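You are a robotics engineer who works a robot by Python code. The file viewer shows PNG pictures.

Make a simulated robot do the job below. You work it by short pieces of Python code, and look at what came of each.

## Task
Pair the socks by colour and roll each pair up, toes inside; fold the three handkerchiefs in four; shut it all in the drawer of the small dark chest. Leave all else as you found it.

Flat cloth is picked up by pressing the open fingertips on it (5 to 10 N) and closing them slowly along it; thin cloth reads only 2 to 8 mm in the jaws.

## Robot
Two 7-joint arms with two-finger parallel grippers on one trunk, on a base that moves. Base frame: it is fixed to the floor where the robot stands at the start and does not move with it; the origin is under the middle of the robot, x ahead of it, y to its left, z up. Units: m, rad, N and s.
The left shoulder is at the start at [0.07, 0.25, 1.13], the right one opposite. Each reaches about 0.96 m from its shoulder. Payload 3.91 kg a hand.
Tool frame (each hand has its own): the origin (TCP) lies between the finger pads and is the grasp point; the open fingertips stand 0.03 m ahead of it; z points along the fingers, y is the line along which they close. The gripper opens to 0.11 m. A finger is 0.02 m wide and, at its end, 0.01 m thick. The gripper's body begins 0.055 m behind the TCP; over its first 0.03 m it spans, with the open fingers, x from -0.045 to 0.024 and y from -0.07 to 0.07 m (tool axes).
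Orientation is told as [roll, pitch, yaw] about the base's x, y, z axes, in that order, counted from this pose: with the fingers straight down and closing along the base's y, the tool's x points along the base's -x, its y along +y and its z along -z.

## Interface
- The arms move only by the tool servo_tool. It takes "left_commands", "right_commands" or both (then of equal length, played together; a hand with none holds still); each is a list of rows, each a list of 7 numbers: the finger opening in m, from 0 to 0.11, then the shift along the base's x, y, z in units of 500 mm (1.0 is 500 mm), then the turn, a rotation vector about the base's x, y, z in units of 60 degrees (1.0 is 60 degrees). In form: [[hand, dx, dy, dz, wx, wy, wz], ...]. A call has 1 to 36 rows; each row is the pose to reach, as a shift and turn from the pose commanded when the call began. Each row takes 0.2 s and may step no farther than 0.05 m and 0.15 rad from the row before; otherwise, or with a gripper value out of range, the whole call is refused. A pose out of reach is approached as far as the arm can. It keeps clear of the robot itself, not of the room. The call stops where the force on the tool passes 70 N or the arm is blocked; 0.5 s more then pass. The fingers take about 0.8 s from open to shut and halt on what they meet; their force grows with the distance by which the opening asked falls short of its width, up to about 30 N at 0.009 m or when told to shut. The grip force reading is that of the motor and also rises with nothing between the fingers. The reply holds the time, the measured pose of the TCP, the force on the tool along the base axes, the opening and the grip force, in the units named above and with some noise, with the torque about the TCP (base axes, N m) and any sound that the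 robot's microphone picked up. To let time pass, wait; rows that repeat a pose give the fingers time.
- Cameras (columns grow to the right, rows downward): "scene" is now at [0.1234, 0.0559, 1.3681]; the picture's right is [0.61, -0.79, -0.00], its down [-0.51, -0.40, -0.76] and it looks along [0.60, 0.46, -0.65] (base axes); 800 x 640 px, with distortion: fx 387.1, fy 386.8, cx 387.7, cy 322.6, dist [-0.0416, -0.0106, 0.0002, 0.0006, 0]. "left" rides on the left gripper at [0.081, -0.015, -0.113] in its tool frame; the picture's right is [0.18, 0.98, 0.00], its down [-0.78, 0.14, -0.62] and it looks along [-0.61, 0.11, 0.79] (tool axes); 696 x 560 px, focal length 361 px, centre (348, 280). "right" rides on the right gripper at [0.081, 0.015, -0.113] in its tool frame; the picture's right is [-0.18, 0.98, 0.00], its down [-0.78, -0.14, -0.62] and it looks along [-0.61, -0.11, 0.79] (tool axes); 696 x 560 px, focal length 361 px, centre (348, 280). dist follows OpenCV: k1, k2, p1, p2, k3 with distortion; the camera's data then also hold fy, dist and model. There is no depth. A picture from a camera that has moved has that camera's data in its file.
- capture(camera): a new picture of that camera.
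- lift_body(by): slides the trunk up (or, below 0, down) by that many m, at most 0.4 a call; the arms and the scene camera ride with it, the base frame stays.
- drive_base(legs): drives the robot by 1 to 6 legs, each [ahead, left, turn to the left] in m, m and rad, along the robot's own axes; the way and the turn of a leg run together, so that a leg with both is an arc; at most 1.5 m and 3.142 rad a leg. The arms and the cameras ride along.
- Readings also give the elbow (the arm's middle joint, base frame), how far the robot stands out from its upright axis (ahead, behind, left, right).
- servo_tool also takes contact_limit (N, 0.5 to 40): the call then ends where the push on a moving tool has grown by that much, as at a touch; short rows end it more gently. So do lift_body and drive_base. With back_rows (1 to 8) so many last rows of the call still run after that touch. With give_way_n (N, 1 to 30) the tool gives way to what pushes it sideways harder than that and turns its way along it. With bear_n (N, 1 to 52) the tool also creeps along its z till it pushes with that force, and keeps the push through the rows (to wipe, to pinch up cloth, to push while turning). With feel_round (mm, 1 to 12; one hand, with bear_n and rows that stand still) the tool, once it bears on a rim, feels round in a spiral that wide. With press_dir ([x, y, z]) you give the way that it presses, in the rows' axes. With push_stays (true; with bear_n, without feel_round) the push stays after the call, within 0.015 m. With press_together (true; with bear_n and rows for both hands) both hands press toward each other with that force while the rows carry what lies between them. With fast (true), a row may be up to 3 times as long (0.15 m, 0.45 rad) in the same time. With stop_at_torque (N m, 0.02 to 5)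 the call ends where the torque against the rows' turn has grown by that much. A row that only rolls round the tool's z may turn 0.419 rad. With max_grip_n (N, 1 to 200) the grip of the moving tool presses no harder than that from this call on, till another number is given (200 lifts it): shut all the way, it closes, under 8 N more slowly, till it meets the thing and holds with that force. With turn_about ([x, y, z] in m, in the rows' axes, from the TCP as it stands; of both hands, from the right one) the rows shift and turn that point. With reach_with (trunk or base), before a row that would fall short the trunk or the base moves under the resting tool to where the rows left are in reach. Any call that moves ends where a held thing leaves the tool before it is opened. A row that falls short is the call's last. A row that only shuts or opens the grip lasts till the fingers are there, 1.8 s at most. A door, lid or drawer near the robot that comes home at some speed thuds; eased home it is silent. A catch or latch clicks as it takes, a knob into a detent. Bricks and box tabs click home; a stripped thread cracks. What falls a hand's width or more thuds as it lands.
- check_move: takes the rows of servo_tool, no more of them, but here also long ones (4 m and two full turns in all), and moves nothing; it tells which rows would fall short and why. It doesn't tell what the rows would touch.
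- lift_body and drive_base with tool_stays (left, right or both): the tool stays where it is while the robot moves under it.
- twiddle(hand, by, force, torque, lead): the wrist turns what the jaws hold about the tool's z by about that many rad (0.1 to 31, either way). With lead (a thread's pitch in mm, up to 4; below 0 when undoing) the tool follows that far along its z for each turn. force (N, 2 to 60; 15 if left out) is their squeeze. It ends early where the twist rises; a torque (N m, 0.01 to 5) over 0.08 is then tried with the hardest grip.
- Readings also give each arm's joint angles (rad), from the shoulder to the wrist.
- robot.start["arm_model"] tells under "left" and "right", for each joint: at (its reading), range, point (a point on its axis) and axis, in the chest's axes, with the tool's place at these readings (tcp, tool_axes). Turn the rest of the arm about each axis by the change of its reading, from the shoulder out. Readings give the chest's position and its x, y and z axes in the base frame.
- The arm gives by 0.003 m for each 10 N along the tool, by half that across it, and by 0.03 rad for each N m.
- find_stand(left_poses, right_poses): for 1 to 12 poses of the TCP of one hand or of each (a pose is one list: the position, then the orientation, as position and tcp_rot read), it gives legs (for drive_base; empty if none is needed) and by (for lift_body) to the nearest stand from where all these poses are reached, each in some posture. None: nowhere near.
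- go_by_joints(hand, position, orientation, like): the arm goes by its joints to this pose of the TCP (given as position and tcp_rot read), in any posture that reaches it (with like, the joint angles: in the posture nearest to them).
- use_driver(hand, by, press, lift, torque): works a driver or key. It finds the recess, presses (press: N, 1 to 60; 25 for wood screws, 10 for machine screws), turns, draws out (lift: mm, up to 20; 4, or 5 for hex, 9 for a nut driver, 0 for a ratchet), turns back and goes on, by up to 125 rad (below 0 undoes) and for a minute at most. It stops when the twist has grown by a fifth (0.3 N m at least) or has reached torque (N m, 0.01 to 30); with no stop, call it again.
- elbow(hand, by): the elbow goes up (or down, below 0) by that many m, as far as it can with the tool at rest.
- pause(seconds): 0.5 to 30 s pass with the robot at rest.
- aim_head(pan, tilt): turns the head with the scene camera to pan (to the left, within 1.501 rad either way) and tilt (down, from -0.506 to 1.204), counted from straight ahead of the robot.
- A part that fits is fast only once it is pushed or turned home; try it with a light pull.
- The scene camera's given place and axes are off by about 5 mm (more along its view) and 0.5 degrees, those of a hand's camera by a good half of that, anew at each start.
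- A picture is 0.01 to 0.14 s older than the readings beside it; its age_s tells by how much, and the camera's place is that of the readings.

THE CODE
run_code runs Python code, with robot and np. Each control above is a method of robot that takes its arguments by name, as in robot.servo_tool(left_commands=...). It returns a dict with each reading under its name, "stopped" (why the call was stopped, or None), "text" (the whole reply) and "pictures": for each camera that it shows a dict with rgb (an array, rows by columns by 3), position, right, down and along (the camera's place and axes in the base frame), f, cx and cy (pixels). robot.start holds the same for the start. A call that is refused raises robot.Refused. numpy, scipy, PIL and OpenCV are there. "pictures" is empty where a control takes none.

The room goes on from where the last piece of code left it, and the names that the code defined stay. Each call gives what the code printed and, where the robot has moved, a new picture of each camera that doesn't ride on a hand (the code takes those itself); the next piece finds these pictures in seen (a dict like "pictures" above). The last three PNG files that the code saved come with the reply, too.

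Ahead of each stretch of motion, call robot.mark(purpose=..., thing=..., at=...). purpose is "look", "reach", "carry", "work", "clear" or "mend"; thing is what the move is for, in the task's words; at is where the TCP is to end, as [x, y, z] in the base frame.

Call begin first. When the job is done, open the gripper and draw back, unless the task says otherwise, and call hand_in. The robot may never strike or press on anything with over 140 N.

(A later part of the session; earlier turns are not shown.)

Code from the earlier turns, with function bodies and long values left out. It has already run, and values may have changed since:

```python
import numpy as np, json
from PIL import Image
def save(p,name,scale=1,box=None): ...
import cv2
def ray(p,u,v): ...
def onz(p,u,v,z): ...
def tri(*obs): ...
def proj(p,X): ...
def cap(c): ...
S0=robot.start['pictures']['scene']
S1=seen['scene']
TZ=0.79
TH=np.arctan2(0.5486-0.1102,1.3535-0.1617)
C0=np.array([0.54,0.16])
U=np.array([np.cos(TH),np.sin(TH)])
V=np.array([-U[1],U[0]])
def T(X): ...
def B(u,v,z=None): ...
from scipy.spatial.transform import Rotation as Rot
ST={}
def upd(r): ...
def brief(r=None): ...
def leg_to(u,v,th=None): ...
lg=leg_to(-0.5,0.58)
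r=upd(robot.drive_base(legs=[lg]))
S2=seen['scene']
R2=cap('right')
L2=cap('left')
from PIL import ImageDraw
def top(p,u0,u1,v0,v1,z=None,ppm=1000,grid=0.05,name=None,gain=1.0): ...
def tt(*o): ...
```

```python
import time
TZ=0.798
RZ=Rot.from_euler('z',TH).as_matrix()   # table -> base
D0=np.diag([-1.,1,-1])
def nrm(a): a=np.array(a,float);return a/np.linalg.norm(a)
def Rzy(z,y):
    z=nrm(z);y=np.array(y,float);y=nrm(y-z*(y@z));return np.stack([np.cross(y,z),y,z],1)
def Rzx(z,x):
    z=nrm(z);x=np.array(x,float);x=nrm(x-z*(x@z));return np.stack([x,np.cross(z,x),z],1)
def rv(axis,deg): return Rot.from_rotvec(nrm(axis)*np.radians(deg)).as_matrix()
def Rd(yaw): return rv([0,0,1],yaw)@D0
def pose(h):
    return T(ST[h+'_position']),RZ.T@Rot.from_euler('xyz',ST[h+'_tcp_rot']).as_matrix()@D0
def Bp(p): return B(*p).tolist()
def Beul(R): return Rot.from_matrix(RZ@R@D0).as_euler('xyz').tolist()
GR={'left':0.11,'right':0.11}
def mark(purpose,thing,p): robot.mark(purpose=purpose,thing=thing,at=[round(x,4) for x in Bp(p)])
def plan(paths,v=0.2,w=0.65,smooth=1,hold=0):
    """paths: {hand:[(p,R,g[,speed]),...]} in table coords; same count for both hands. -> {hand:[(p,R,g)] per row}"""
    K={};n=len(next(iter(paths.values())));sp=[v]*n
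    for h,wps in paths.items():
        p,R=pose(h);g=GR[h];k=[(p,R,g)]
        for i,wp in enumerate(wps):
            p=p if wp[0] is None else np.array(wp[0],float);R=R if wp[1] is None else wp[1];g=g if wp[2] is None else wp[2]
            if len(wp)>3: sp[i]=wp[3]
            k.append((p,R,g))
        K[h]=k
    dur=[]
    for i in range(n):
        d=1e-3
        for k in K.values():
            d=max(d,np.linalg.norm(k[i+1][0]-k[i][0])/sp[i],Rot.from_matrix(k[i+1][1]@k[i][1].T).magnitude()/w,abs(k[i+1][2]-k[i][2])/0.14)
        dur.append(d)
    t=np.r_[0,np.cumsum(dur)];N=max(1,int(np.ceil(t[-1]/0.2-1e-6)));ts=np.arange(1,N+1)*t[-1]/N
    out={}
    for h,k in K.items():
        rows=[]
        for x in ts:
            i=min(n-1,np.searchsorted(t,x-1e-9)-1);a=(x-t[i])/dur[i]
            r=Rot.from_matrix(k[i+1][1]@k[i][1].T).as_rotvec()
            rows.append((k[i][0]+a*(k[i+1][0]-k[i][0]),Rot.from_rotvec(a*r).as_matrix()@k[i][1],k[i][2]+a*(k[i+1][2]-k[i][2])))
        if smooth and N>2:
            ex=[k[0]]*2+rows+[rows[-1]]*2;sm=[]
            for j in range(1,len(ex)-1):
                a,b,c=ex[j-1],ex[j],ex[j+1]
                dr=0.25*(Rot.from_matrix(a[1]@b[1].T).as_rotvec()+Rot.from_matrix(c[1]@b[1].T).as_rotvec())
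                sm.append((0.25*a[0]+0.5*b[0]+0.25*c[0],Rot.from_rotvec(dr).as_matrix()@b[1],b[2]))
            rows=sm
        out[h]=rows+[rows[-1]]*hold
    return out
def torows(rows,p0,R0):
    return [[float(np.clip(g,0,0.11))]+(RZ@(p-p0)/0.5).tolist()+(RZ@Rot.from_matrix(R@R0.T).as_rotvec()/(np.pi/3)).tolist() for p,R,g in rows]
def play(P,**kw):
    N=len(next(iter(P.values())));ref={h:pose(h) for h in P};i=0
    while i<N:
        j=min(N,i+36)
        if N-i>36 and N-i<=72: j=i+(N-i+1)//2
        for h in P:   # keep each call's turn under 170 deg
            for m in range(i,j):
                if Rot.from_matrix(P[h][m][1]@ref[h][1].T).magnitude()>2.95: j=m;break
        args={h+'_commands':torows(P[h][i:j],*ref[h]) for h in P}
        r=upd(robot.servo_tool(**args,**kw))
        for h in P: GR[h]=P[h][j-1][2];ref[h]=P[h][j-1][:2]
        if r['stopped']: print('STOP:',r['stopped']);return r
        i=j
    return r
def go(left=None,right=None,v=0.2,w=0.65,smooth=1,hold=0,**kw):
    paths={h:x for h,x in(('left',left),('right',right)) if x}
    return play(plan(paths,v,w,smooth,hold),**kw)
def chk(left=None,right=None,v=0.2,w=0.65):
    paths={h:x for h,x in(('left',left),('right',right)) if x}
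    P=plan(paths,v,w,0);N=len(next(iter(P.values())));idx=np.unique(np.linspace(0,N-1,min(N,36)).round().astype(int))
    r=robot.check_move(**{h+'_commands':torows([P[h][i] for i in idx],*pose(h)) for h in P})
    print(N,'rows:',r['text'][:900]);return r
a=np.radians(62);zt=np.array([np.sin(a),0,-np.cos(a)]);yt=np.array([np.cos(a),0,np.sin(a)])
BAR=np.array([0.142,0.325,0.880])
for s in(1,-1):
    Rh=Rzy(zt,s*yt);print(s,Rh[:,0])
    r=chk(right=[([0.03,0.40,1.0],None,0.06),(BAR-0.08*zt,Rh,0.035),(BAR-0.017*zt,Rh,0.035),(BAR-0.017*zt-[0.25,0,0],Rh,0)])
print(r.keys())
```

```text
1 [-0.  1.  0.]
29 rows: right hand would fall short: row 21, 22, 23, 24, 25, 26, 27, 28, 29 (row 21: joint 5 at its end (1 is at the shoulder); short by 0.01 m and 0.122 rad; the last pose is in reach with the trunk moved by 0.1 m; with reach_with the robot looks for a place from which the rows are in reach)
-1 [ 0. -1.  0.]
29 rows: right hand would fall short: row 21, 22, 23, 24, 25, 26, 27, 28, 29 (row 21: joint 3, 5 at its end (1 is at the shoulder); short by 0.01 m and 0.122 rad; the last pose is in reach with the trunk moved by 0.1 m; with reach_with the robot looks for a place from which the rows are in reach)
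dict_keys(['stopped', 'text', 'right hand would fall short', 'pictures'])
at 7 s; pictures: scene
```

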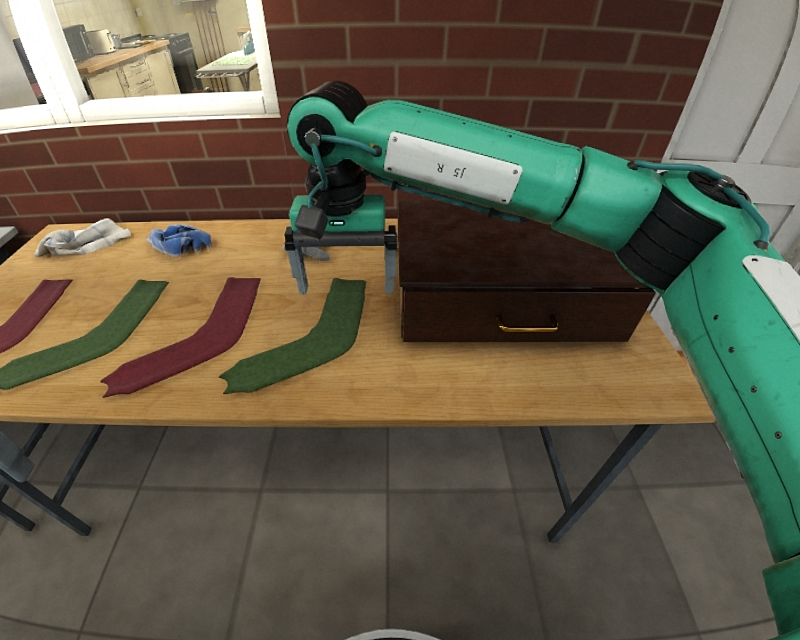

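```python
AM=robot.start['arm_model']
def rodr(a,t):
    K=np.array([[0,-a[2],a[1]],[a[2],0,-a[0]],[-a[1],a[0],0]]);return np.eye(3)+np.sin(t)*K+(1-np.cos(t))*K@K
def fkc(h,q):
    m=AM[h];R=np.eye(3);t=np.zeros(3);P=[];A=[]
    for i in range(7):
        p=R@np.array(m['point'][i])+t;a=R@nrm(m['axis'][i]);P.append(p);A.append(a)
        Ri=rodr(a,q[i]-m['at'][i]);R=Ri@R;t=Ri@(t-p)+p
    Rt=np.array(m['tool_axes']).T;u_,s_,v_=np.linalg.svd(Rt)
    return R@np.array(m['tcp'])+t,R@(u_@v_),np.array(P),np.array(A)
def chestT():
    return T(ST['chest position']),RZ.T@np.array(ST['chest axes']).T
def fk(h,q,ch=None):
    c,Rc=chestT() if ch is None else (np.array(ch,float),np.eye(3))
    p,R,P,A=fkc(h,q);return Rc@p+c,Rc@R,P@Rc.T+c,A@Rc.T
def ik(h,p,R,q0,ch=None,it=60,ns=0.05):
    q=np.array(q0,float);rg=np.array(AM[h]['range']);mid=rg.mean(1);hw=(rg[:,1]-rg[:,0])/2
    for k in range(it):
        p1,R1,P,A=fk(h,q,ch);e=np.r_[p-p1,0.3*Rot.from_matrix(R@R1.T).as_rotvec()]
        J=np.vstack([np.cross(A,p1-P).T,0.3*A.T]);Ji=J.T@np.linalg.inv(J@J.T+1e-4*np.eye(6))
        x=(q-mid)/hw;dq=Ji@e+(np.eye(7)-Ji@J)@(-ns*x**5)*(k<it-8)
        dq*=min(1,0.2/(np.abs(dq).max()+1e-9));q=np.clip(q+dq,rg[:,0]+.03,rg[:,1]-.03)
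    p1,R1,P,A=fk(h,q,ch)
    return q,np.linalg.norm(p-p1),Rot.from_matrix(R@R1.T).magnitude(),P
def sim(h,wps,q0=None,ch=None,show=4):
    q=np.array(ST[h+'_joint angles'] if q0 is None else q0);p,R,_,_=fk(h,q,ch)
    for wp in wps:
        p2=p if wp[0] is None else np.array(wp[0],float);R2_=R if wp[1] is None else wp[1]
        r=Rot.from_matrix(R2_@R.T).as_rotvec();n=int(max(np.linalg.norm(p2-p)/0.04,np.linalg.norm(r)/0.15))+1;me=0;ma=0
        for i in range(1,n+1):
            q,e,a,P=ik(h,p+(p2-p)*i/n,Rot.from_rotvec(r*i/n).as_matrix()@R,q,ch,it=14);me=max(me,e);ma=max(ma,a)
        p,R=p2,R2_
        if show: print('  ',np.round(p,3),'q',np.round(q,2),'err %.3f %.2f'%(me,ma),'elb',np.round(P[3],2))
    return q
for h in('left','right'):
    p,R,P,A=fk(h,ST[h+'_joint angles']);print(p,pose(h)[0],Rot.from_matrix(R@pose(h)[1].T).magnitude())
    print('lens',np.linalg.norm(P[3]-P[1]),np.linalg.norm(P[5]-P[3]),np.linalg.norm(p-P[5]))
for dz in(0,0.1):
  for tilt in (62,45):
    a=np.radians(tilt);zt=np.array([np.sin(a),0,-np.cos(a)]);yt=np.array([np.cos(a),0,np.sin(a)])
    for s in(1,-1):
        print(dz,tilt,s);Rh=Rzy(zt,s*yt)
        sim('right',[(BAR-0.08*zt,Rh),(BAR-0.017*zt,Rh),(BAR-0.017*zt-[0.25,0,0],Rh)],ch=chestT()[0]+[0,0,dz])
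```

```text
[-0.1852  1.0232  1.0267] [-0.1824  1.0243  1.0242] 0.006473420665263249
lens 0.40042086260460863 0.37051144644525225 0.19000210215783178
[0.0734 0.6376 1.0517] [0.0765 0.6391 1.0496] 0.004031617153129744
lens 0.4004693825314791 0.37056189293754715 0.19000618508263994
0 62 1
   [0.071 0.325 0.918] q [ 1.15  1.09 -1.5   2.3  -2.83  1.22 -0.08] err 0.029 0.17 elb [-0.24 -0.01  1.05]
   [0.127 0.325 0.888] q [ 1.13  1.01 -1.5   2.12 -2.83  1.11 -0.1 ] err 0.031 0.18 elb [-0.22  0.    1.03]
   [-0.123  0.325  0.888] q [ 1.01  1.3  -1.85  2.48 -2.83  1.59  0.2 ] err 0.175 0.77 elb [-0.32 -0.05  1.06]
0 62 -1
   [0.071 0.325 0.918] q [ 1.86  0.96 -2.32  2.31 -2.83  1.16 -2.79] err 0.032 0.18 elb [-0.19  0.01  1.19]
   [0.127 0.325 0.888] q [ 1.72  0.91 -2.21  2.12 -2.83  1.07 -2.82] err 0.033 0.20 elb [-0.17  0.03  1.16]
   [-0.123  0.325  0.888] q [ 1.78  0.98 -2.54  2.48 -2.83  1.68 -2.52] err 0.117 0.57 elb [-0.2   0.01  1.16]
0 45 1
   [0.085 0.325 0.937] q [ 1.42  1.06 -1.58  2.21 -2.47  1.24 -0.26] err 0.000 0.00 elb [-0.22 -0.01  1.1 ]
   [0.13  0.325 0.892] q [ 1.35  0.98 -1.59  2.05 -2.53  1.14 -0.27] err 0.000 0.00 elb [-0.19  0.01  1.08]
   [-0.12   0.325  0.892] q [ 1.11  1.32 -1.66  2.48 -2.83  1.43 -0.  ] err 0.116 0.27 elb [-0.32 -0.05  1.08]
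0 45 -1
   [0.085 0.325 0.937] q [ 2.12  0.86 -2.43  2.21 -2.46  0.94 -2.97] err 0.000 0.01 elb [-0.19  0.04  1.26]
   [0.13  0.325 0.892] q [ 1.98  0.8  -2.4   2.05 -2.53  0.86 -2.96] err 0.000 0.00 elb [-0.16  0.06  1.23]
   [-0.12   0.325  0.892] q [ 1.82  1.21 -2.41  2.48 -2.83  1.37 -2.91] err 0.118 0.28 elb [-0.27 -0.04  1.15]
0.1 62 1
   [0.071 0.325 0.918] q [ 0.89  1.04 -1.47  2.2  -2.83  1.16 -0.01] err 0.072 0.41 elb [-0.25 -0.    1.09]
   [0.127 0.325 0.888] q [ 0.91  0.95 -1.47  2.   -2.83  1.05 -0.01] err 0.069 0.41 elb [-0.23  0.02  1.08]
   [-0.123  0.325  0.888] q [ 0.86  1.15 -1.97  2.48 -2.83  1.62  0.27] err 0.166 0.91 elb [-0.3  -0.02  1.11]
0.1 62 -1
   [0.071 0.325 0.918] q [ 1.77  0.74 -2.54  2.19 -2.83  1.23 -2.44] err 0.057 0.39 elb [-0.13  0.07  1.28]
   [0.127 0.325 0.888] q [ 1.73  0.65 -2.54  2.   -2.83  1.11 -2.38] err 0.057 0.38 elb [-0.1   0.1   1.26]
   [-0.123  0.325  0.888] q [ 1.57  0.61 -2.54  2.48 -2.83  1.79 -2.21] err 0.054 0.50 elb [-0.09  0.11  1.21]
0.1 45 1
   [0.085 0.325 0.937] q [ 1.18  1.02 -1.59  2.13 -2.71  1.14 -0.18] err 0.000 0.00 elb [-0.22  0.    1.14]
   [0.13  0.325 0.892] q [ 1.13  0.93 -1.59  1.94 -2.75  1.04 -0.2 ] err 0.000 0.00 elb [-0.2   0.02  1.12]
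   [-0.12   0.325  0.892] q [ 0.81  1.2  -1.68  2.48 -2.83  1.39  0.07] err 0.074 0.40 elb [-0.31 -0.03  1.11]
0.1 45 -1
   [0.085 0.325 0.937] q [ 1.75  0.89 -2.28  2.13 -2.72  0.99 -2.93] err 0.000 0.00 elb [-0.17  0.03  1.26]
   [0.13  0.325 0.892] q [ 1.66  0.8  -2.28  1.94 -2.76  0.89 -2.9 ] err 0.000 0.00 elb [-0.14  0.06  1.24]
   [-0.12   0.325  0.892] q [ 1.4   1.08 -2.33  2.48 -2.83  1.41 -2.78] err 0.075 0.41 elb [-0.23 -0.01  1.18]
at 7 s; pictures: none, as the robot has not moved
```

```python
for tilt in (22,):
    a=np.radians(tilt);zt=np.array([np.sin(a),0,-np.cos(a)]);yt=np.array([np.cos(a),0,np.sin(a)])
    Rh=Rzy(zt,yt)
    sim('right',[(BAR-0.08*zt,Rh),(BAR-0.017*zt,Rh),(BAR-0.017*zt-[0.25,0,0],Rh)])
    r=chk(right=[(BAR-0.08*zt,Rh,0.024),(BAR-0.017*zt,Rh,0.024),(BAR-0.017*zt-[0.25,0,0],Rh,0)])
```

```text
[0.112 0.325 0.954] q [ 1.63  0.93 -1.64  1.94 -1.88  1.33 -0.52] err 0.000 0.00 elb [-0.17  0.02  1.14]
   [0.136 0.325 0.896] q [ 1.53  0.88 -1.67  1.85 -1.96  1.24 -0.53] err 0.000 0.00 elb [-0.16  0.03  1.12]
   [-0.114  0.325  0.896] q [ 1.44  1.21 -1.69  2.48 -2.18  1.42 -0.14] err 0.046 0.11 elb [-0.27 -0.04  1.11]
21 rows: right hand would fall short: row 21 (row 21: joint 4 at its end (1 is at the shoulder); short by 0.031 m and 0.0 rad; the last pose is in reach with the trunk moved by 0.1 m; with reach_with the robot looks for a place from which the rows are in reach)
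at 7 s; pictures: scene
```

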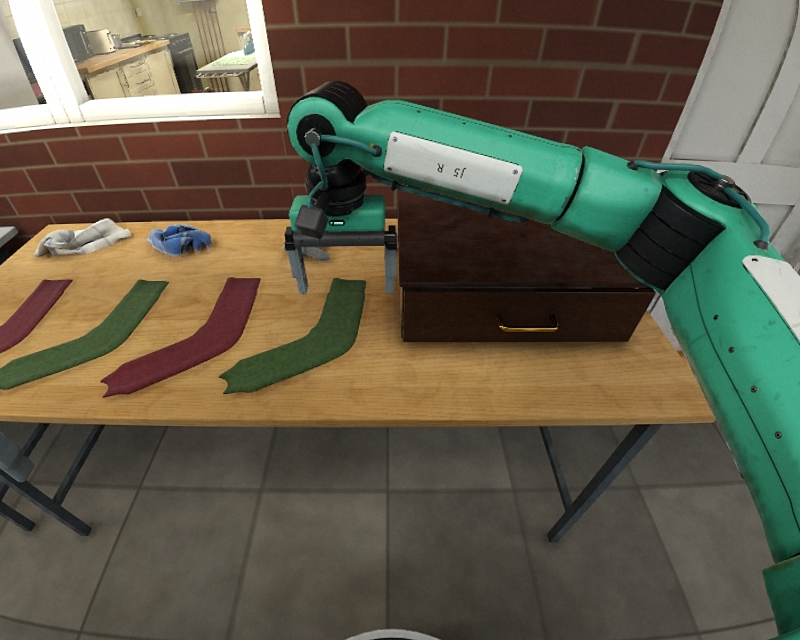

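```python
a=np.radians(18);zt=np.array([np.sin(a),0,-np.cos(a)]);yt=np.array([np.cos(a),0,np.sin(a)]);Rh=Rzy(zt,yt)
mark('reach','drawer handle',BAR-0.017*zt)
upd(robot.lift_body(by=0.1))
r=go(right=[(BAR-0.17*zt+[0,0.04,0],Rh,0.03),(BAR-0.07*zt,Rh,0.026)]);brief()
R3=cap('right');save(R3,'a.png',2)
```

```text
t=13.3 stop=None base=[-0.1268, 0.5341, 0.342] T=[-0.4967  0.5813] chestz=1.2305
 left: T=[-0.1823  1.0231  1.1243] rot=[-0.002, 0.005, 0.356] F=[0.2, 0.1, 0.0] w=0.1101 g=0.0 q=[0.73, 1.955, -0.6, 2.396, 1.887, -1.475, 0.579] elb=[-0.5042  1.2074  1.3461]
 right: T=[0.1186 0.3246 0.9492] rot=[0.31, -0.007, -1.218] F=[0.2, 0.0, -0.2] w=0.0258 g=0.0 q=[1.332, 0.885, -1.52, 1.85, -2.023, 1.314, -0.562] elb=[-0.1685  0.0342  1.1681]
at 13 s; pictures: scene, a.png
```

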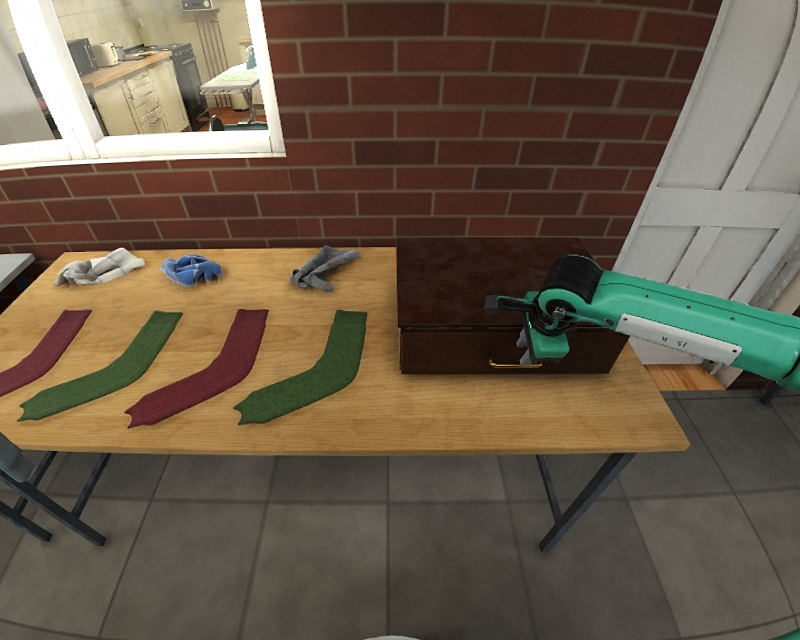

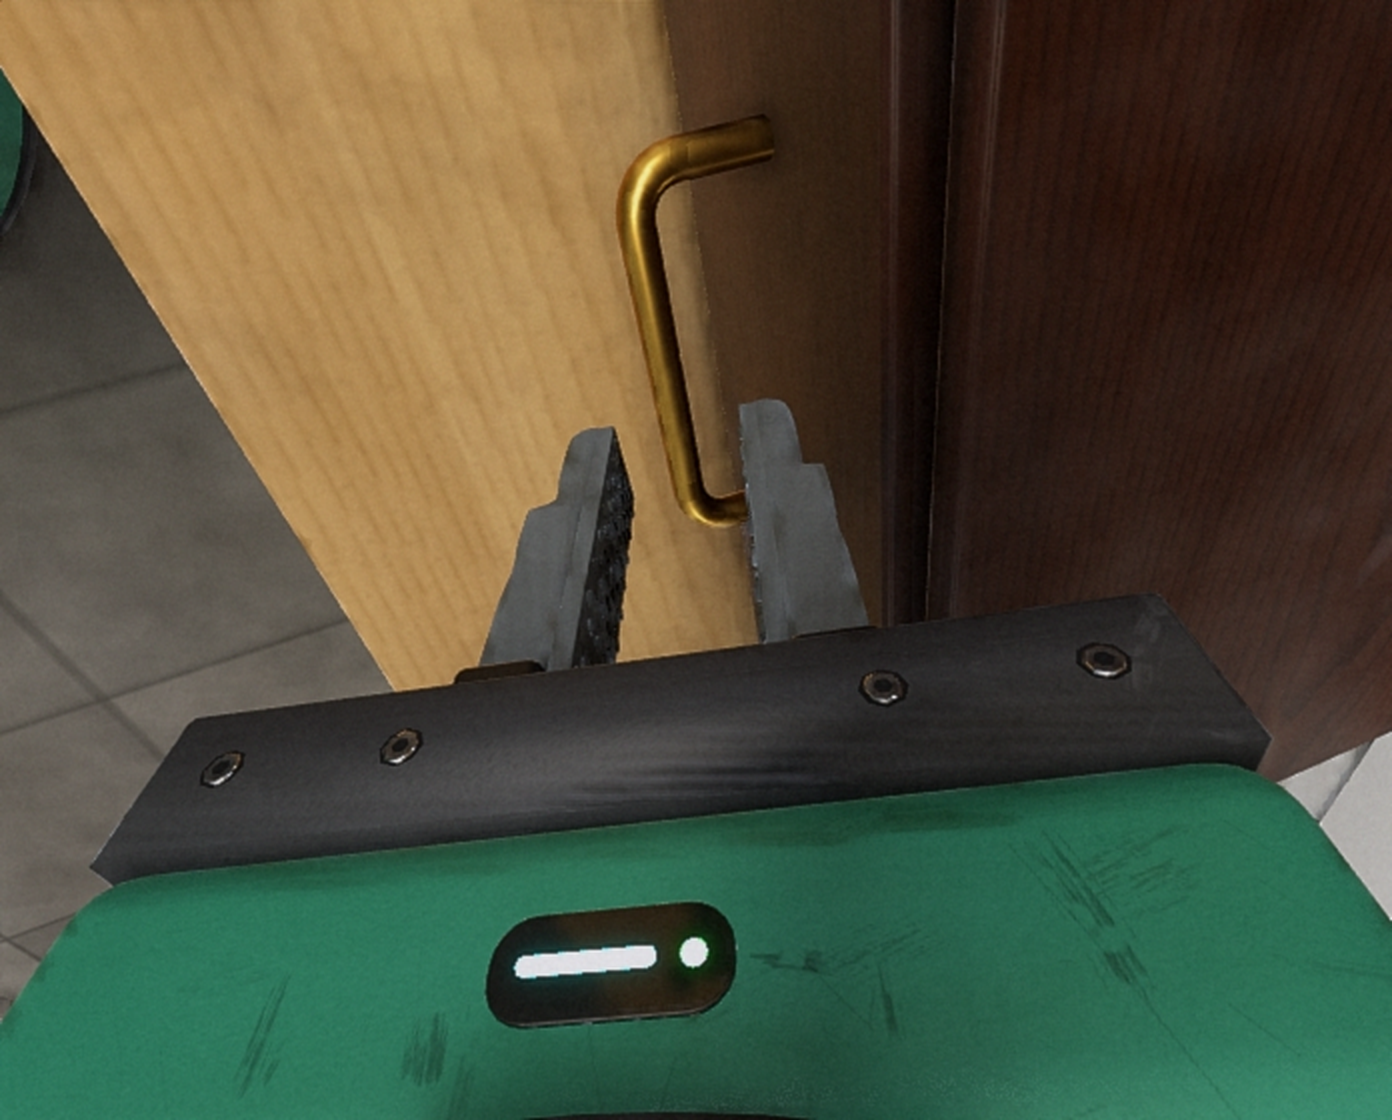

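```python
S3=seen['scene']
print('L bend',tt((R3,650/2,175/2),(S2,380+487/4,260+274/4),(R2,782-696,260)))
print('R bend',tt((R3,698/2,508/2),(S2,380+705/4,260+274/4)))
print('L root',tt((R3,770/2,136/2),(S2,380+475/4,260+226/4),(R2,798-696,281)))
for px in((638,230),(688,480),(770,136)): print(T(onz(R3,px[0]/2,px[1]/2,0.88)))
p,R=pose('right')
for s in(1,-1):
    print(2*proj(R3,[Bp(p+R@[0.01,s*0.013,0.03])]))
top(S3,-0.05,0.78,0.5,1.7,name='a.png',ppm=1200)
```

```text
L bend (array([0.1397, 0.3764, 0.8819]), [0.001, 0.0004, 0.0007])
R bend (array([0.1334, 0.2838, 0.8858]), [0.0034, 0.0034])
L root (array([0.1665, 0.3778, 0.885 ]), [0.0008, 0.0016, 0.0022])
[0.1339 0.3648 0.88  ]
[0.1329 0.2946 0.88  ]
[0.1693 0.377  0.88  ]
[[746.0341 409.9798]]
[[628.8353 429.2471]]
at 13 s; pictures: a.png
```

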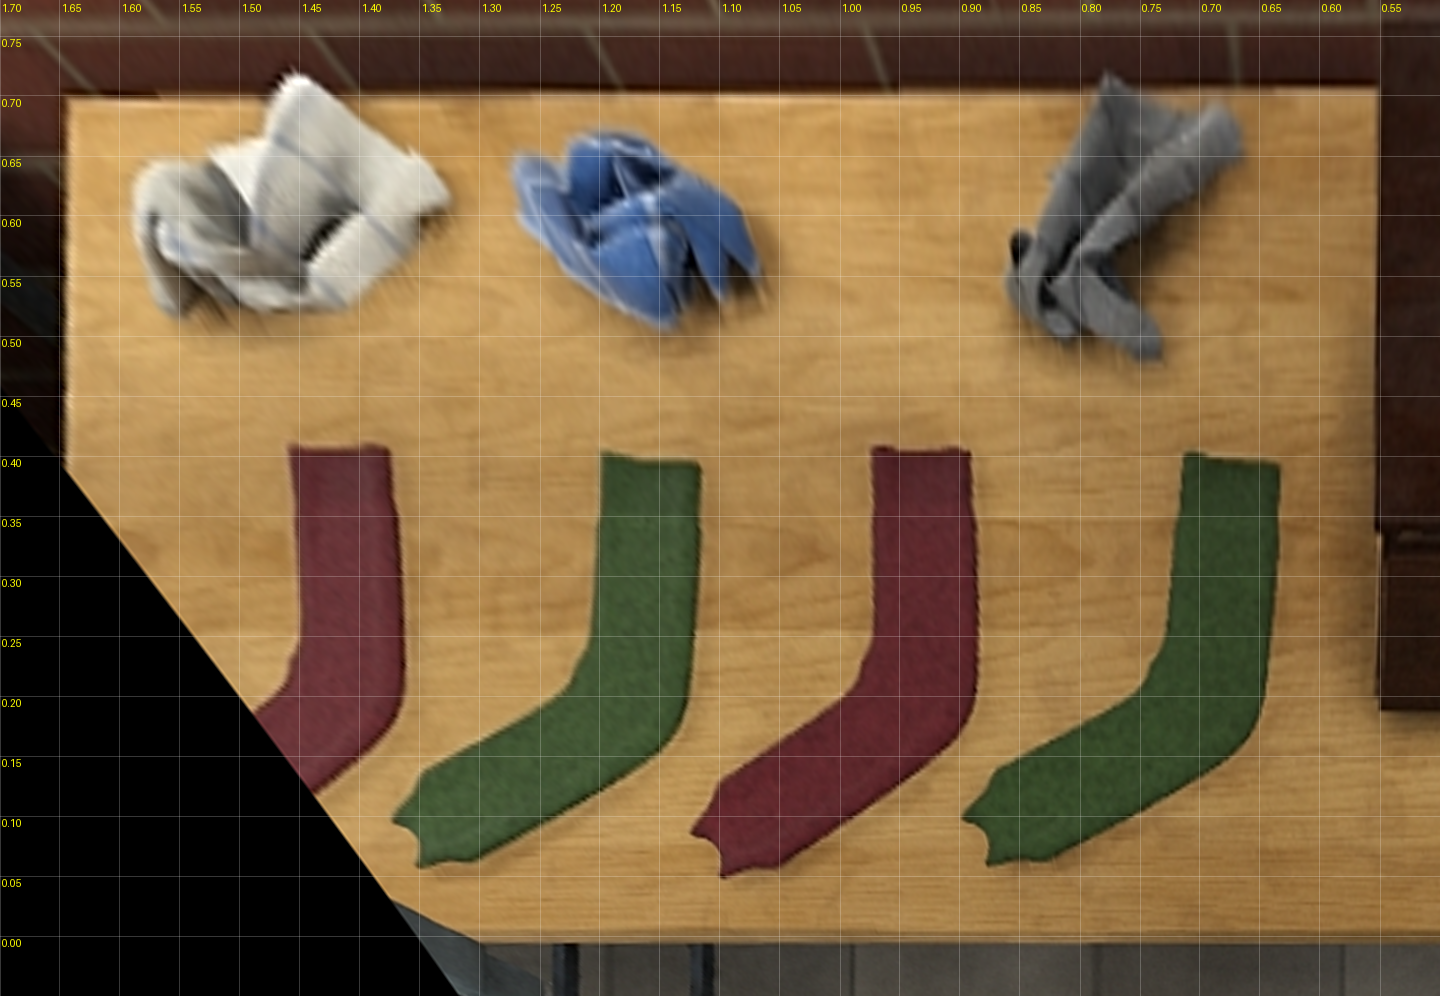

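```python
BAR=np.array([0.136,0.327,0.883])
r=go(right=[(BAR-0.014*zt,Rh,0.026)],v=0.07);brief()
r=go(right=[(None,None,0.0)],hold=1);brief()
mark('work','drawer',BAR-0.014*zt-[0.24,0,0])
r=go(right=[(BAR-0.014*zt-[0.03,0,0],Rh,0.0)],v=0.05,contact_limit=22);brief()
save(cap('right'),'a.png',1)
```

```text
t=14.8 stop=None base=[-0.1268, 0.5341, 0.342] T=[-0.4967  0.5813] chestz=1.2305
 left: T=[-0.1822  1.0232  1.1243] rot=[-0.002, 0.005, 0.356] F=[0.0, -0.3, 0.2] w=0.1101 g=0.1 q=[0.73, 1.955, -0.6, 2.396, 1.887, -1.475, 0.579] elb=[-0.5054  1.2074  1.3459]
 right: T=[0.1315 0.3268 0.8959] rot=[0.318, 0.002, -1.218] F=[-0.2, 0.1, 0.0] w=0.0258 g=0.1 q=[1.253, 0.845, -1.545, 1.766, -2.093, 1.222, -0.567] elb=[-0.1636  0.0451  1.1438]
t=15.6 stop=None base=[-0.1268, 0.5341, 0.342] T=[-0.4967  0.5813] chestz=1.2305
 left: T=[-0.1823  1.0233  1.1244] rot=[-0.002, 0.005, 0.356] F=[0.2, -0.2, 0.1] w=0.1101 g=0.0 q=[0.73, 1.955, -0.6, 2.395, 1.887, -1.475, 0.579] elb=[-0.5042  1.2072  1.346 ]
 right: T=[0.1309 0.3266 0.8958] rot=[0.316, 0.002, -1.22] F=[-2.4, -0.2, -0.1] w=0.0096 g=29.7 q=[1.253, 0.845, -1.545, 1.766, -2.091, 1.222, -0.567] elb=[-0.1636  0.0451  1.1438]
t=17.3 stop=None base=[-0.1268, 0.5341, 0.342] T=[-0.4967  0.5813] chestz=1.2305
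 left: T=[-0.1822  1.0232  1.1243] rot=[-0.002, 0.005, 0.356] F=[0.0, -0.3, -0.2] w=0.1101 g=0.0 q=[0.73, 1.957, -0.6, 2.396, 1.887, -1.473, 0.579] elb=[-0.5052  1.2075  1.3461]
 right: T=[0.1038 0.3271 0.8959] rot=[0.321, 0.0, -1.222] F=[2.9, 0.9, -0.2] w=0.0096 g=30.6 q=[1.237, 0.887, -1.548, 1.861, -2.128, 1.237, -0.51] elb=[-0.1763  0.0338  1.1429]
at 17 s; pictures: scene, a.png
```

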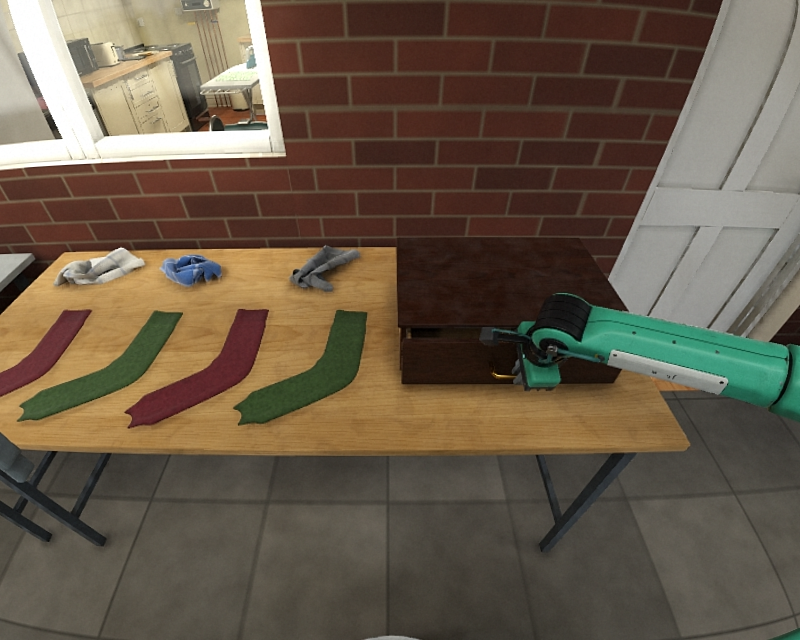

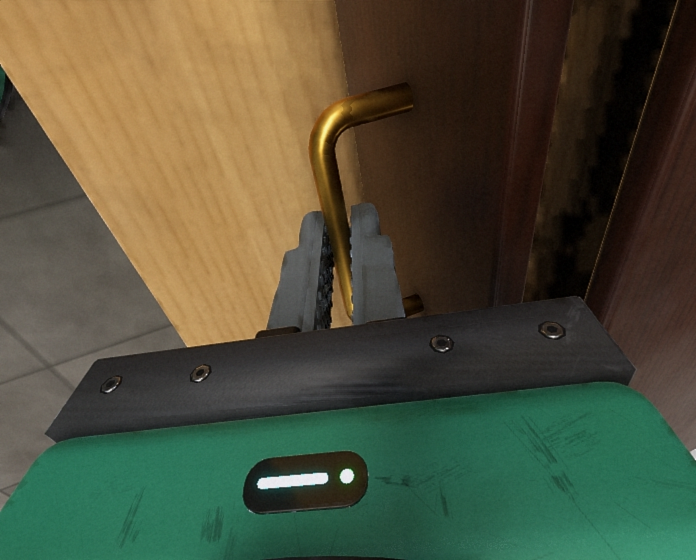

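```python
G0=BAR-0.014*zt
r=go(right=[(G0-[0.19,0,0],Rh,0.0)],v=0.12);brief()
if not r['stopped']:
    r=go(right=[(G0-[0.25,0,0],Rh,0.0)],v=0.05,contact_limit=7);brief()
```

```text
t=19.5 stop=None base=[-0.1268, 0.5341, 0.342] T=[-0.4967  0.5813] chestz=1.2298
 left: T=[-0.182   1.0242  1.1241] rot=[-0.003, 0.005, 0.356] F=[0.1, 0.1, 0.1] w=0.1101 g=0.1 q=[0.728, 1.953, -0.597, 2.395, 1.887, -1.477, 0.579] elb=[-0.5039  1.2081  1.3452]
 right: T=[-0.0593  0.3301  0.8972] rot=[0.319, 0.005, -1.216] F=[0.3, 7.4, -0.1] w=0.0096 g=29.6 q=[1.159, 1.093, -1.623, 2.328, -2.316, 1.312, -0.232] elb=[-0.2449 -0.0141  1.1479]
STOP: stopped in row 5 (right hand): the force on the tool changed by as much as was asked; the commanded pose now lies on the row's line, as far along as the tool got
t=21.7 stop=stopped in row 5 (right hand): the force on the tool changed by as much as was asked; the commanded pose now lies on the row's line, as far along as the tool got base=[-0.1268, 0.5339, 0.342] T=[-0.4967  0.5811] chestz=1.2297
 left: T=[-0.1823  1.0234  1.1243] rot=[-0.002, 0.005, 0.356] F=[-0.2, -0.2, 0.5] w=0.1101 g=0.1 q=[0.726, 1.951, -0.597, 2.393, 1.887, -1.478, 0.579] elb=[-0.5029  1.2079  1.3441]
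 right: T=[-0.0911  0.33    0.8974] rot=[0.311, 0.012, -1.217] F=[-3.1, -0.1, 0.6] w=0.0096 g=30.2 q=[1.126, 1.124, -1.63, 2.405, -2.353, 1.33, -0.19] elb=[-0.2582 -0.021   1.1469]
at 22 s; pictures: scene
```

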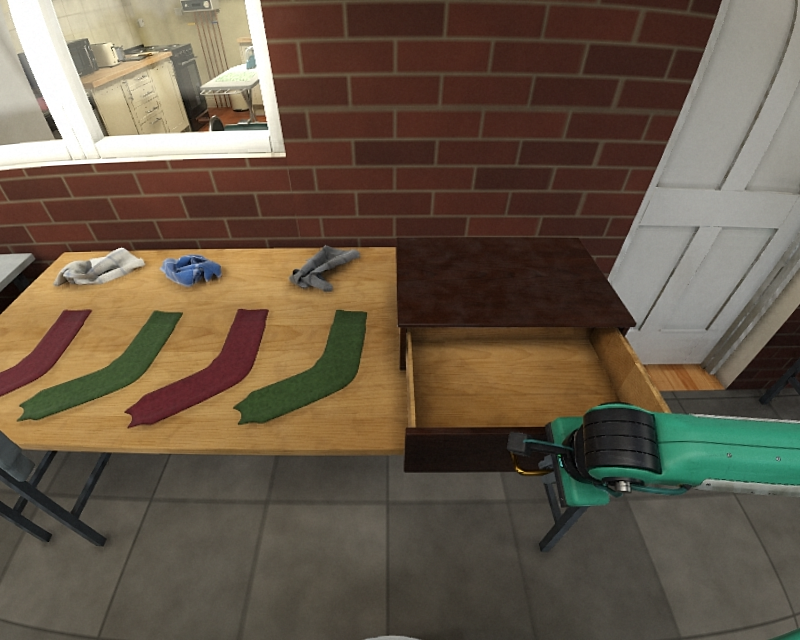

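```python
S4=seen['scene']
p,R=pose('right');GOPEN=p.copy()
mark('clear','drawer handle',[0.05,0.25,1.03])
r=go(right=[(None,None,0.028)],smooth=0,hold=1)
r=go(right=[(p-0.07*zt+[0.012,0,0],Rh,0.028),([0.08,0.22,1.03],Rd(-90),0.05)]);brief()
mark('reach','green sock',[0.26,0.74,1.03])
r=upd(robot.drive_base(legs=[leg_to(-0.32,1.10)]))
r=upd(robot.aim_head(pan=0.0,tilt=0.85));brief()
top(S4,-0.15,0.35,0.0,0.65,z=0.83,name='a.png',ppm=1200)
```

```text
t=24.9 stop=None base=[-0.1268, 0.5341, 0.342] T=[-0.4967  0.5813] chestz=1.2304
 left: T=[-0.1825  1.0231  1.1246] rot=[-0.002, 0.005, 0.356] F=[0.2, -0.1, 0.3] w=0.1101 g=0.1 q=[0.73, 1.955, -0.6, 2.396, 1.885, -1.473, 0.579] elb=[-0.5041  1.2073  1.3461]
 right: T=[0.0795 0.2201 1.03  ] rot=[0.004, 0.002, -1.218] F=[-0.2, -0.1, -0.2] w=0.0498 g=0.1 q=[1.435, 1.056, -1.417, 1.778, -1.632, 1.613, -0.86] elb=[-0.2169 -0.0078  1.2049]
t=29.5 stop=None base=[-0.1434, 1.0826, 0.358] T=[-0.3229  1.1018] chestz=1.2303
 left: T=[-0.0131  1.5468  1.1246] rot=[-0.001, 0.005, 0.367] F=[0.2, 0.0, 0.2] w=0.1101 g=0.0 q=[0.728, 1.955, -0.6, 2.395, 1.885, -1.475, 0.579] elb=[-0.3371  1.7288  1.3461]
 right: T=[0.2575 0.7472 1.0297] rot=[0.005, 0.002, -1.208] F=[0.0, -0.2, 0.2] w=0.0498 g=0.1 q=[1.435, 1.054, -1.417, 1.778, -1.632, 1.611, -0.857] elb=[-0.0371  0.5164  1.205 ]
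at 30 s; pictures: scene, a.png
```

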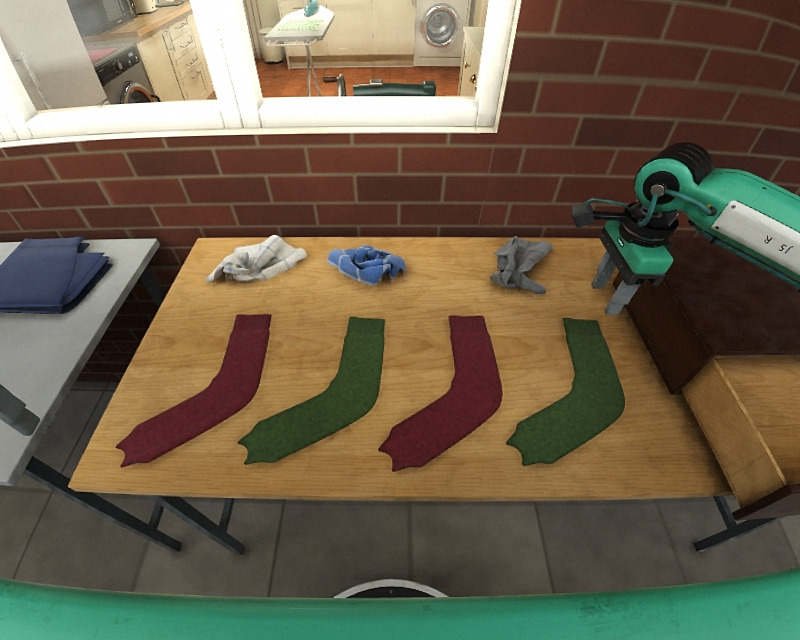

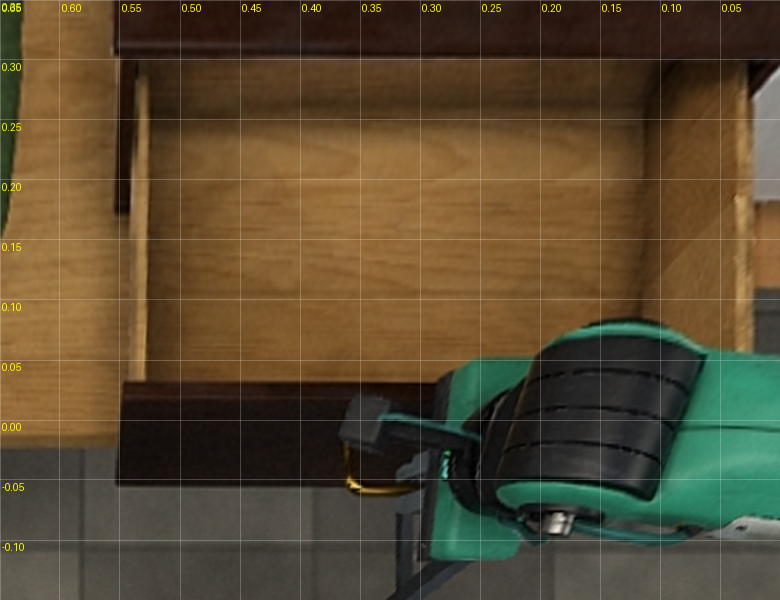

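```python
S5=seen['scene']
top(S5,-0.05,0.78,0.5,1.7,name='a.png',ppm=1250)
R5=cap('right');save(R5,'b.png',1.5)
print(tt((S5,522,464),(S2,780/3.5,190+713/3.5)),tt((S5,393,471),(S2,360/3.5,190+726/3.5)))
```

```text
(array([0.0602, 0.8765, 0.8015]), [0.0035, 0.0035]) (array([0.0498, 1.0975, 0.7994]), [0.0026, 0.0026])
at 30 s; pictures: a.png, b.png
```

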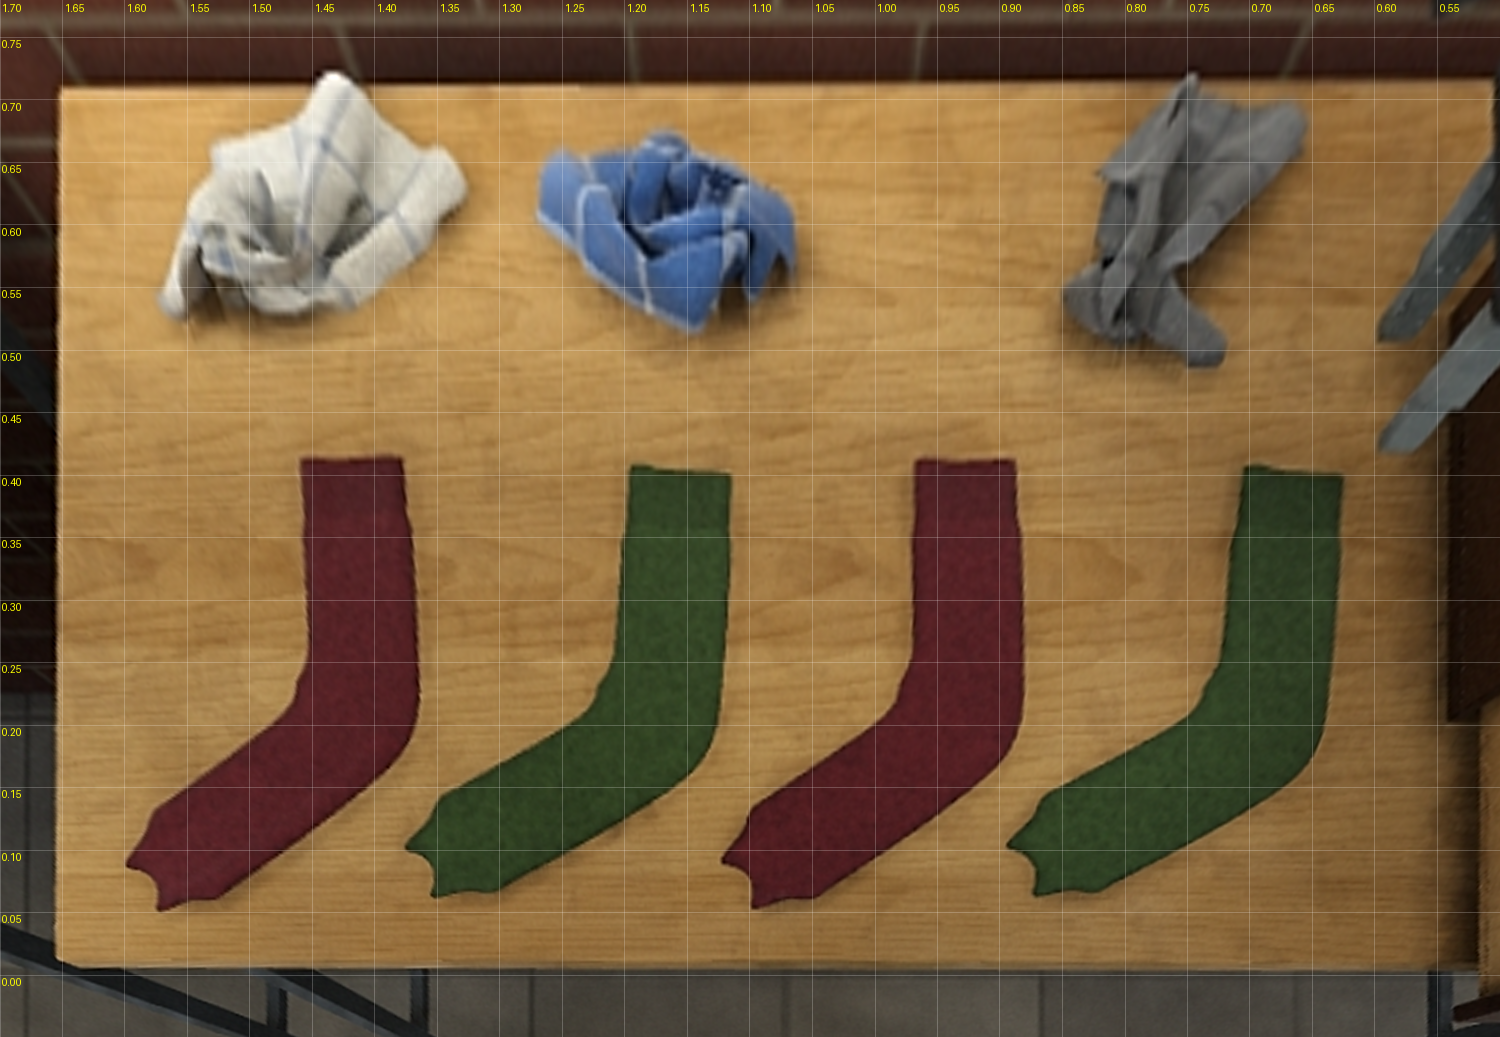

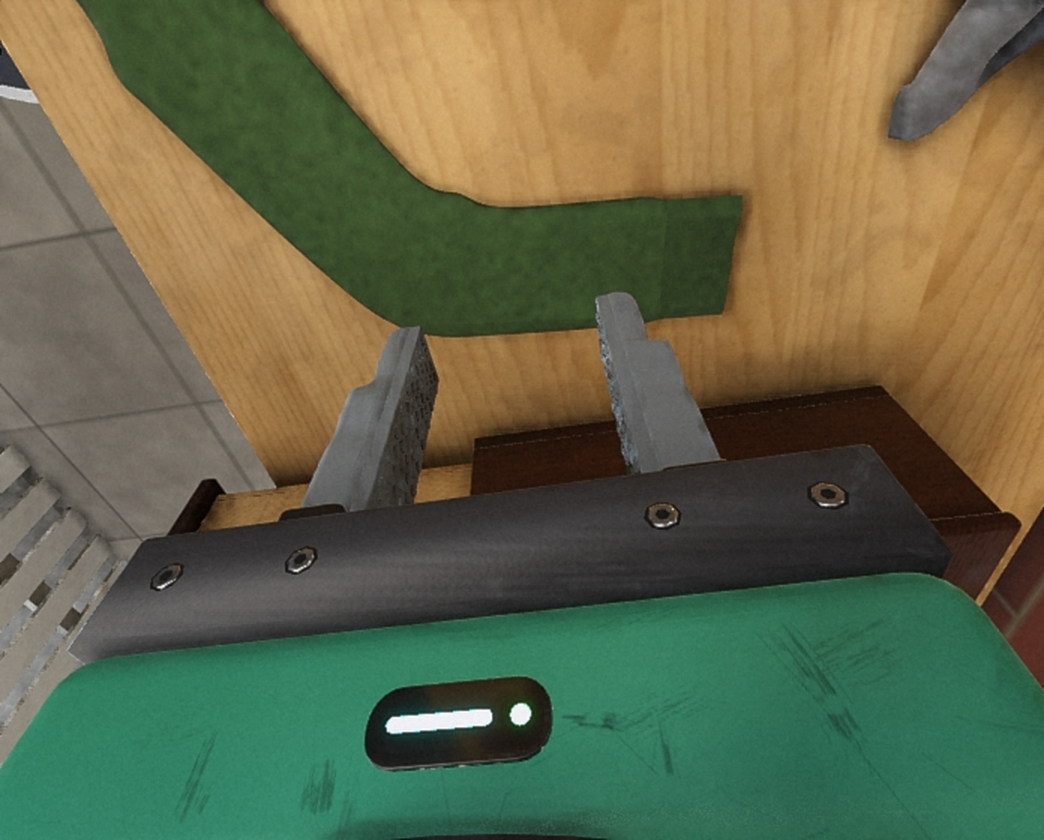

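```python
print(T(onz(R5,742/1.5,196/1.5,0.80)),T(onz(R5,723/1.5,313/1.5,0.80)))
print(tt((R5,742/1.5,196/1.5),(S5,563.5,318)),tt((R5,723/1.5,313/1.5),(S5,597.5,320)))
mark('reach','green sock',[0.368,0.669,0.83])
r=go(right=[([0.368,0.669,0.89],Rd(-93),0.045),([0.368,0.669,0.845],Rd(-93),0.045,0.12)]);brief()
r=go(right=[([0.368,0.669,0.815],Rd(-93),0.045)],v=0.02,smooth=0,contact_limit=4);brief()
save(cap('right'),'b.png',1.5)
```

```text
[0.3886 0.7128 0.8   ] [0.3816 0.6348 0.8   ]
(array([0.3784, 0.7214, 0.8285]), [0.001, 0.001]) (array([0.3719, 0.6487, 0.8291]), [0.0022, 0.0022])
t=31.7 stop=None base=[-0.1434, 1.0826, 0.358] T=[-0.3229  1.1018] chestz=1.2303
 left: T=[-0.0131  1.5468  1.1247] rot=[-0.001, 0.005, 0.367] F=[-0.1, 0.1, 0.2] w=0.1101 g=0.1 q=[0.73, 1.957, -0.602, 2.396, 1.887, -1.473, 0.578] elb=[-0.338   1.7281  1.3459]
 right: T=[0.3676 0.6688 0.8446] rot=[0.005, 0.003, -1.265] F=[0.2, 0.2, -0.4] w=0.0468 g=0.1 q=[1.208, 0.826, -1.466, 1.131, -1.724, 1.312, -1.204] elb=[0.0178 0.5753 1.131 ]
STOP: stopped in row 6 (right hand): the force on the tool changed by as much as was asked; the commanded pose now lies on the row's line, as far along as the tool got
t=33.5 stop=stopped in row 6 (right hand): the force on the tool changed by as much as was asked; the commanded pose now lies on the row's line, as far along as the tool got base=[-0.1434, 1.0826, 0.358] T=[-0.3229  1.1018] chestz=1.2303
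 left: T=[-0.0131  1.5469  1.1246] rot=[-0.001, 0.005, 0.367] F=[0.2, 0.1, -0.1] w=0.1101 g=0.0 q=[0.73, 1.955, -0.6, 2.396, 1.887, -1.473, 0.579] elb=[-0.3371  1.7276  1.3459]
 right: T=[0.3682 0.6696 0.8299] rot=[-0.007, 0.002, -1.276] F=[0.1, -0.1, 1.4] w=0.0468 g=0.8 q=[1.192, 0.803, -1.468, 1.094, -1.724, 1.3, -1.211] elb=[0.0221 0.5811 1.1242]
at 33 s; pictures: scene, b.png
```

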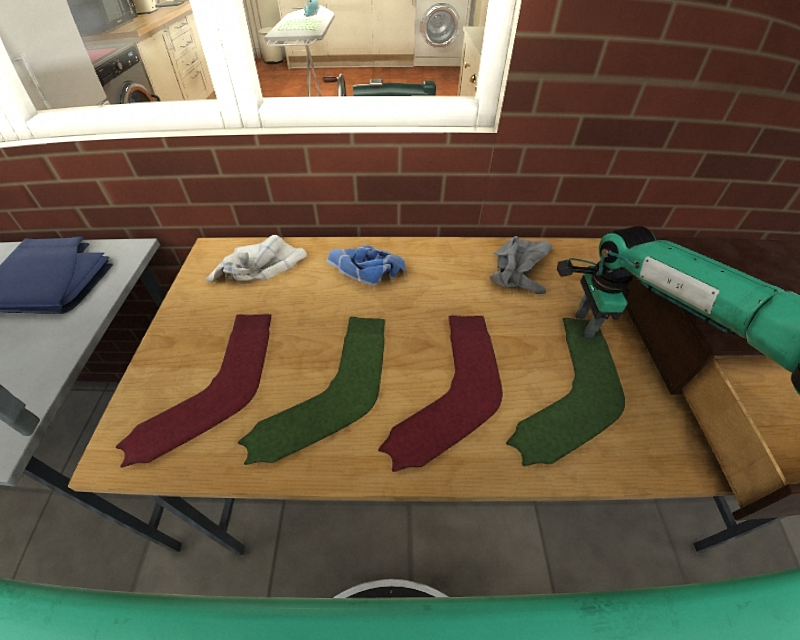

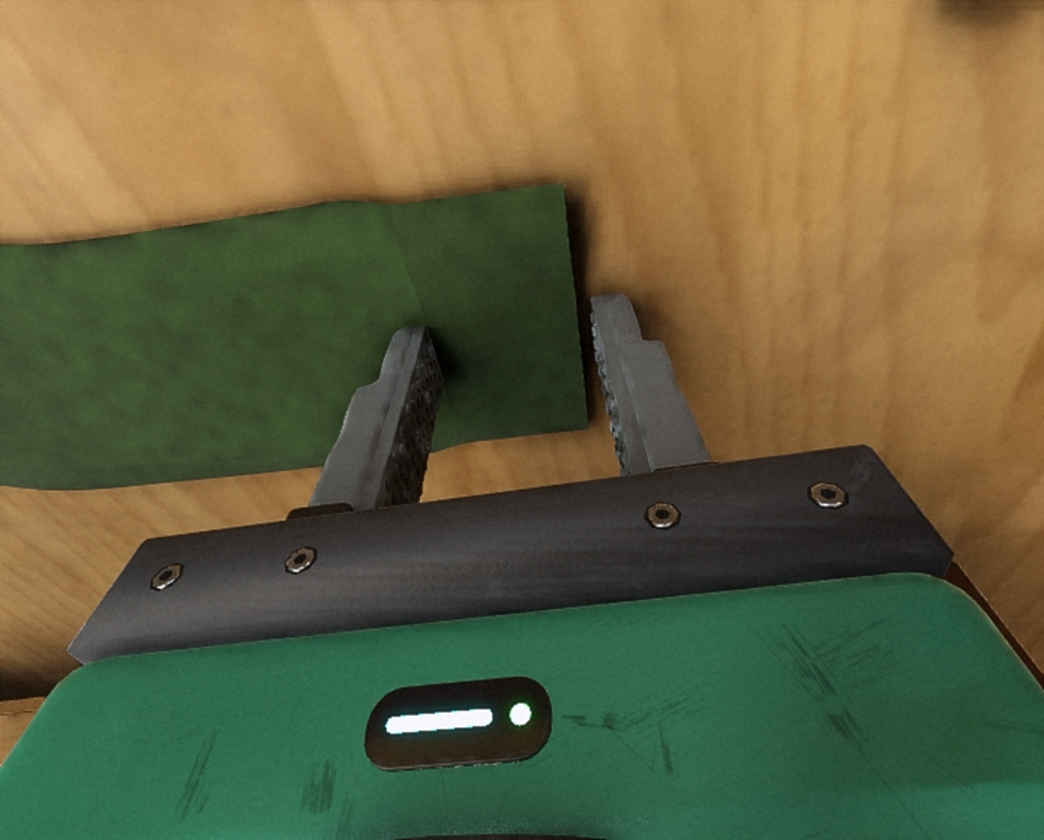

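```python
R6=cap('right');S6=seen['scene']
def pinch(hs,g0=None,n=9,bear=7,pre=3,**kw):
    hs=[hs] if isinstance(hs,str) else hs
    args={}
    for h in hs:
        g=GR[h] if g0 is None else g0
        args[h+'_commands']=[[float(x),0,0,0,0,0,0] for x in [g]*pre+list(np.linspace(g,0,n+1)[1:])+[0]]
        GR[h]=0.0
    r=upd(robot.servo_tool(**args,bear_n=bear,**kw))
    if r['stopped']: print('STOP',r['stopped'])
    return r
r=pinch('right');brief();print(r['text'][-400:])
save(cap('right'),'b.png',1.5)
```

```text
t=36.4 stop=None base=[-0.1434, 1.0826, 0.358] T=[-0.3229  1.1018] chestz=1.2306
 left: T=[-0.0135  1.5475  1.1244] rot=[-0.001, 0.004, 0.367] F=[-0.1, 0.2, -0.1] w=0.1101 g=0.1 q=[0.728, 1.955, -0.6, 2.395, 1.885, -1.475, 0.579] elb=[-0.337   1.7286  1.346 ]
 right: T=[0.3679 0.6698 0.829 ] rot=[-0.003, 0.0, -1.278] F=[-0.2, -0.3, 6.8] w=0.0039 g=19.2 q=[1.189, 0.801, -1.468, 1.091, -1.726, 1.297, -1.21] elb=[0.0221 0.5811 1.1242]
 -1.21]
right_elbow: [0.3601, 0.713, 1.1242]
right joints allow a turn about the tool's z of: [4.189, -1.745]
trunk travel left (down, up): [-0.666, 0.274]
robot x, y, heading: [-0.1434, 1.0826, 0.358]
stands out: [0.75, 0.29, 0.71, 0.59]
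chest position: [-0.1425, 1.0856, 1.2306]
chest axes: [[0.9366, 0.3503, -0.0019], [-0.3503, 0.9366, -0.0009], [0.0015, 0.0015, 1.0]]
head pan, tilt: [0.0, 0.848]
at 36 s; pictures: scene, b.png
```

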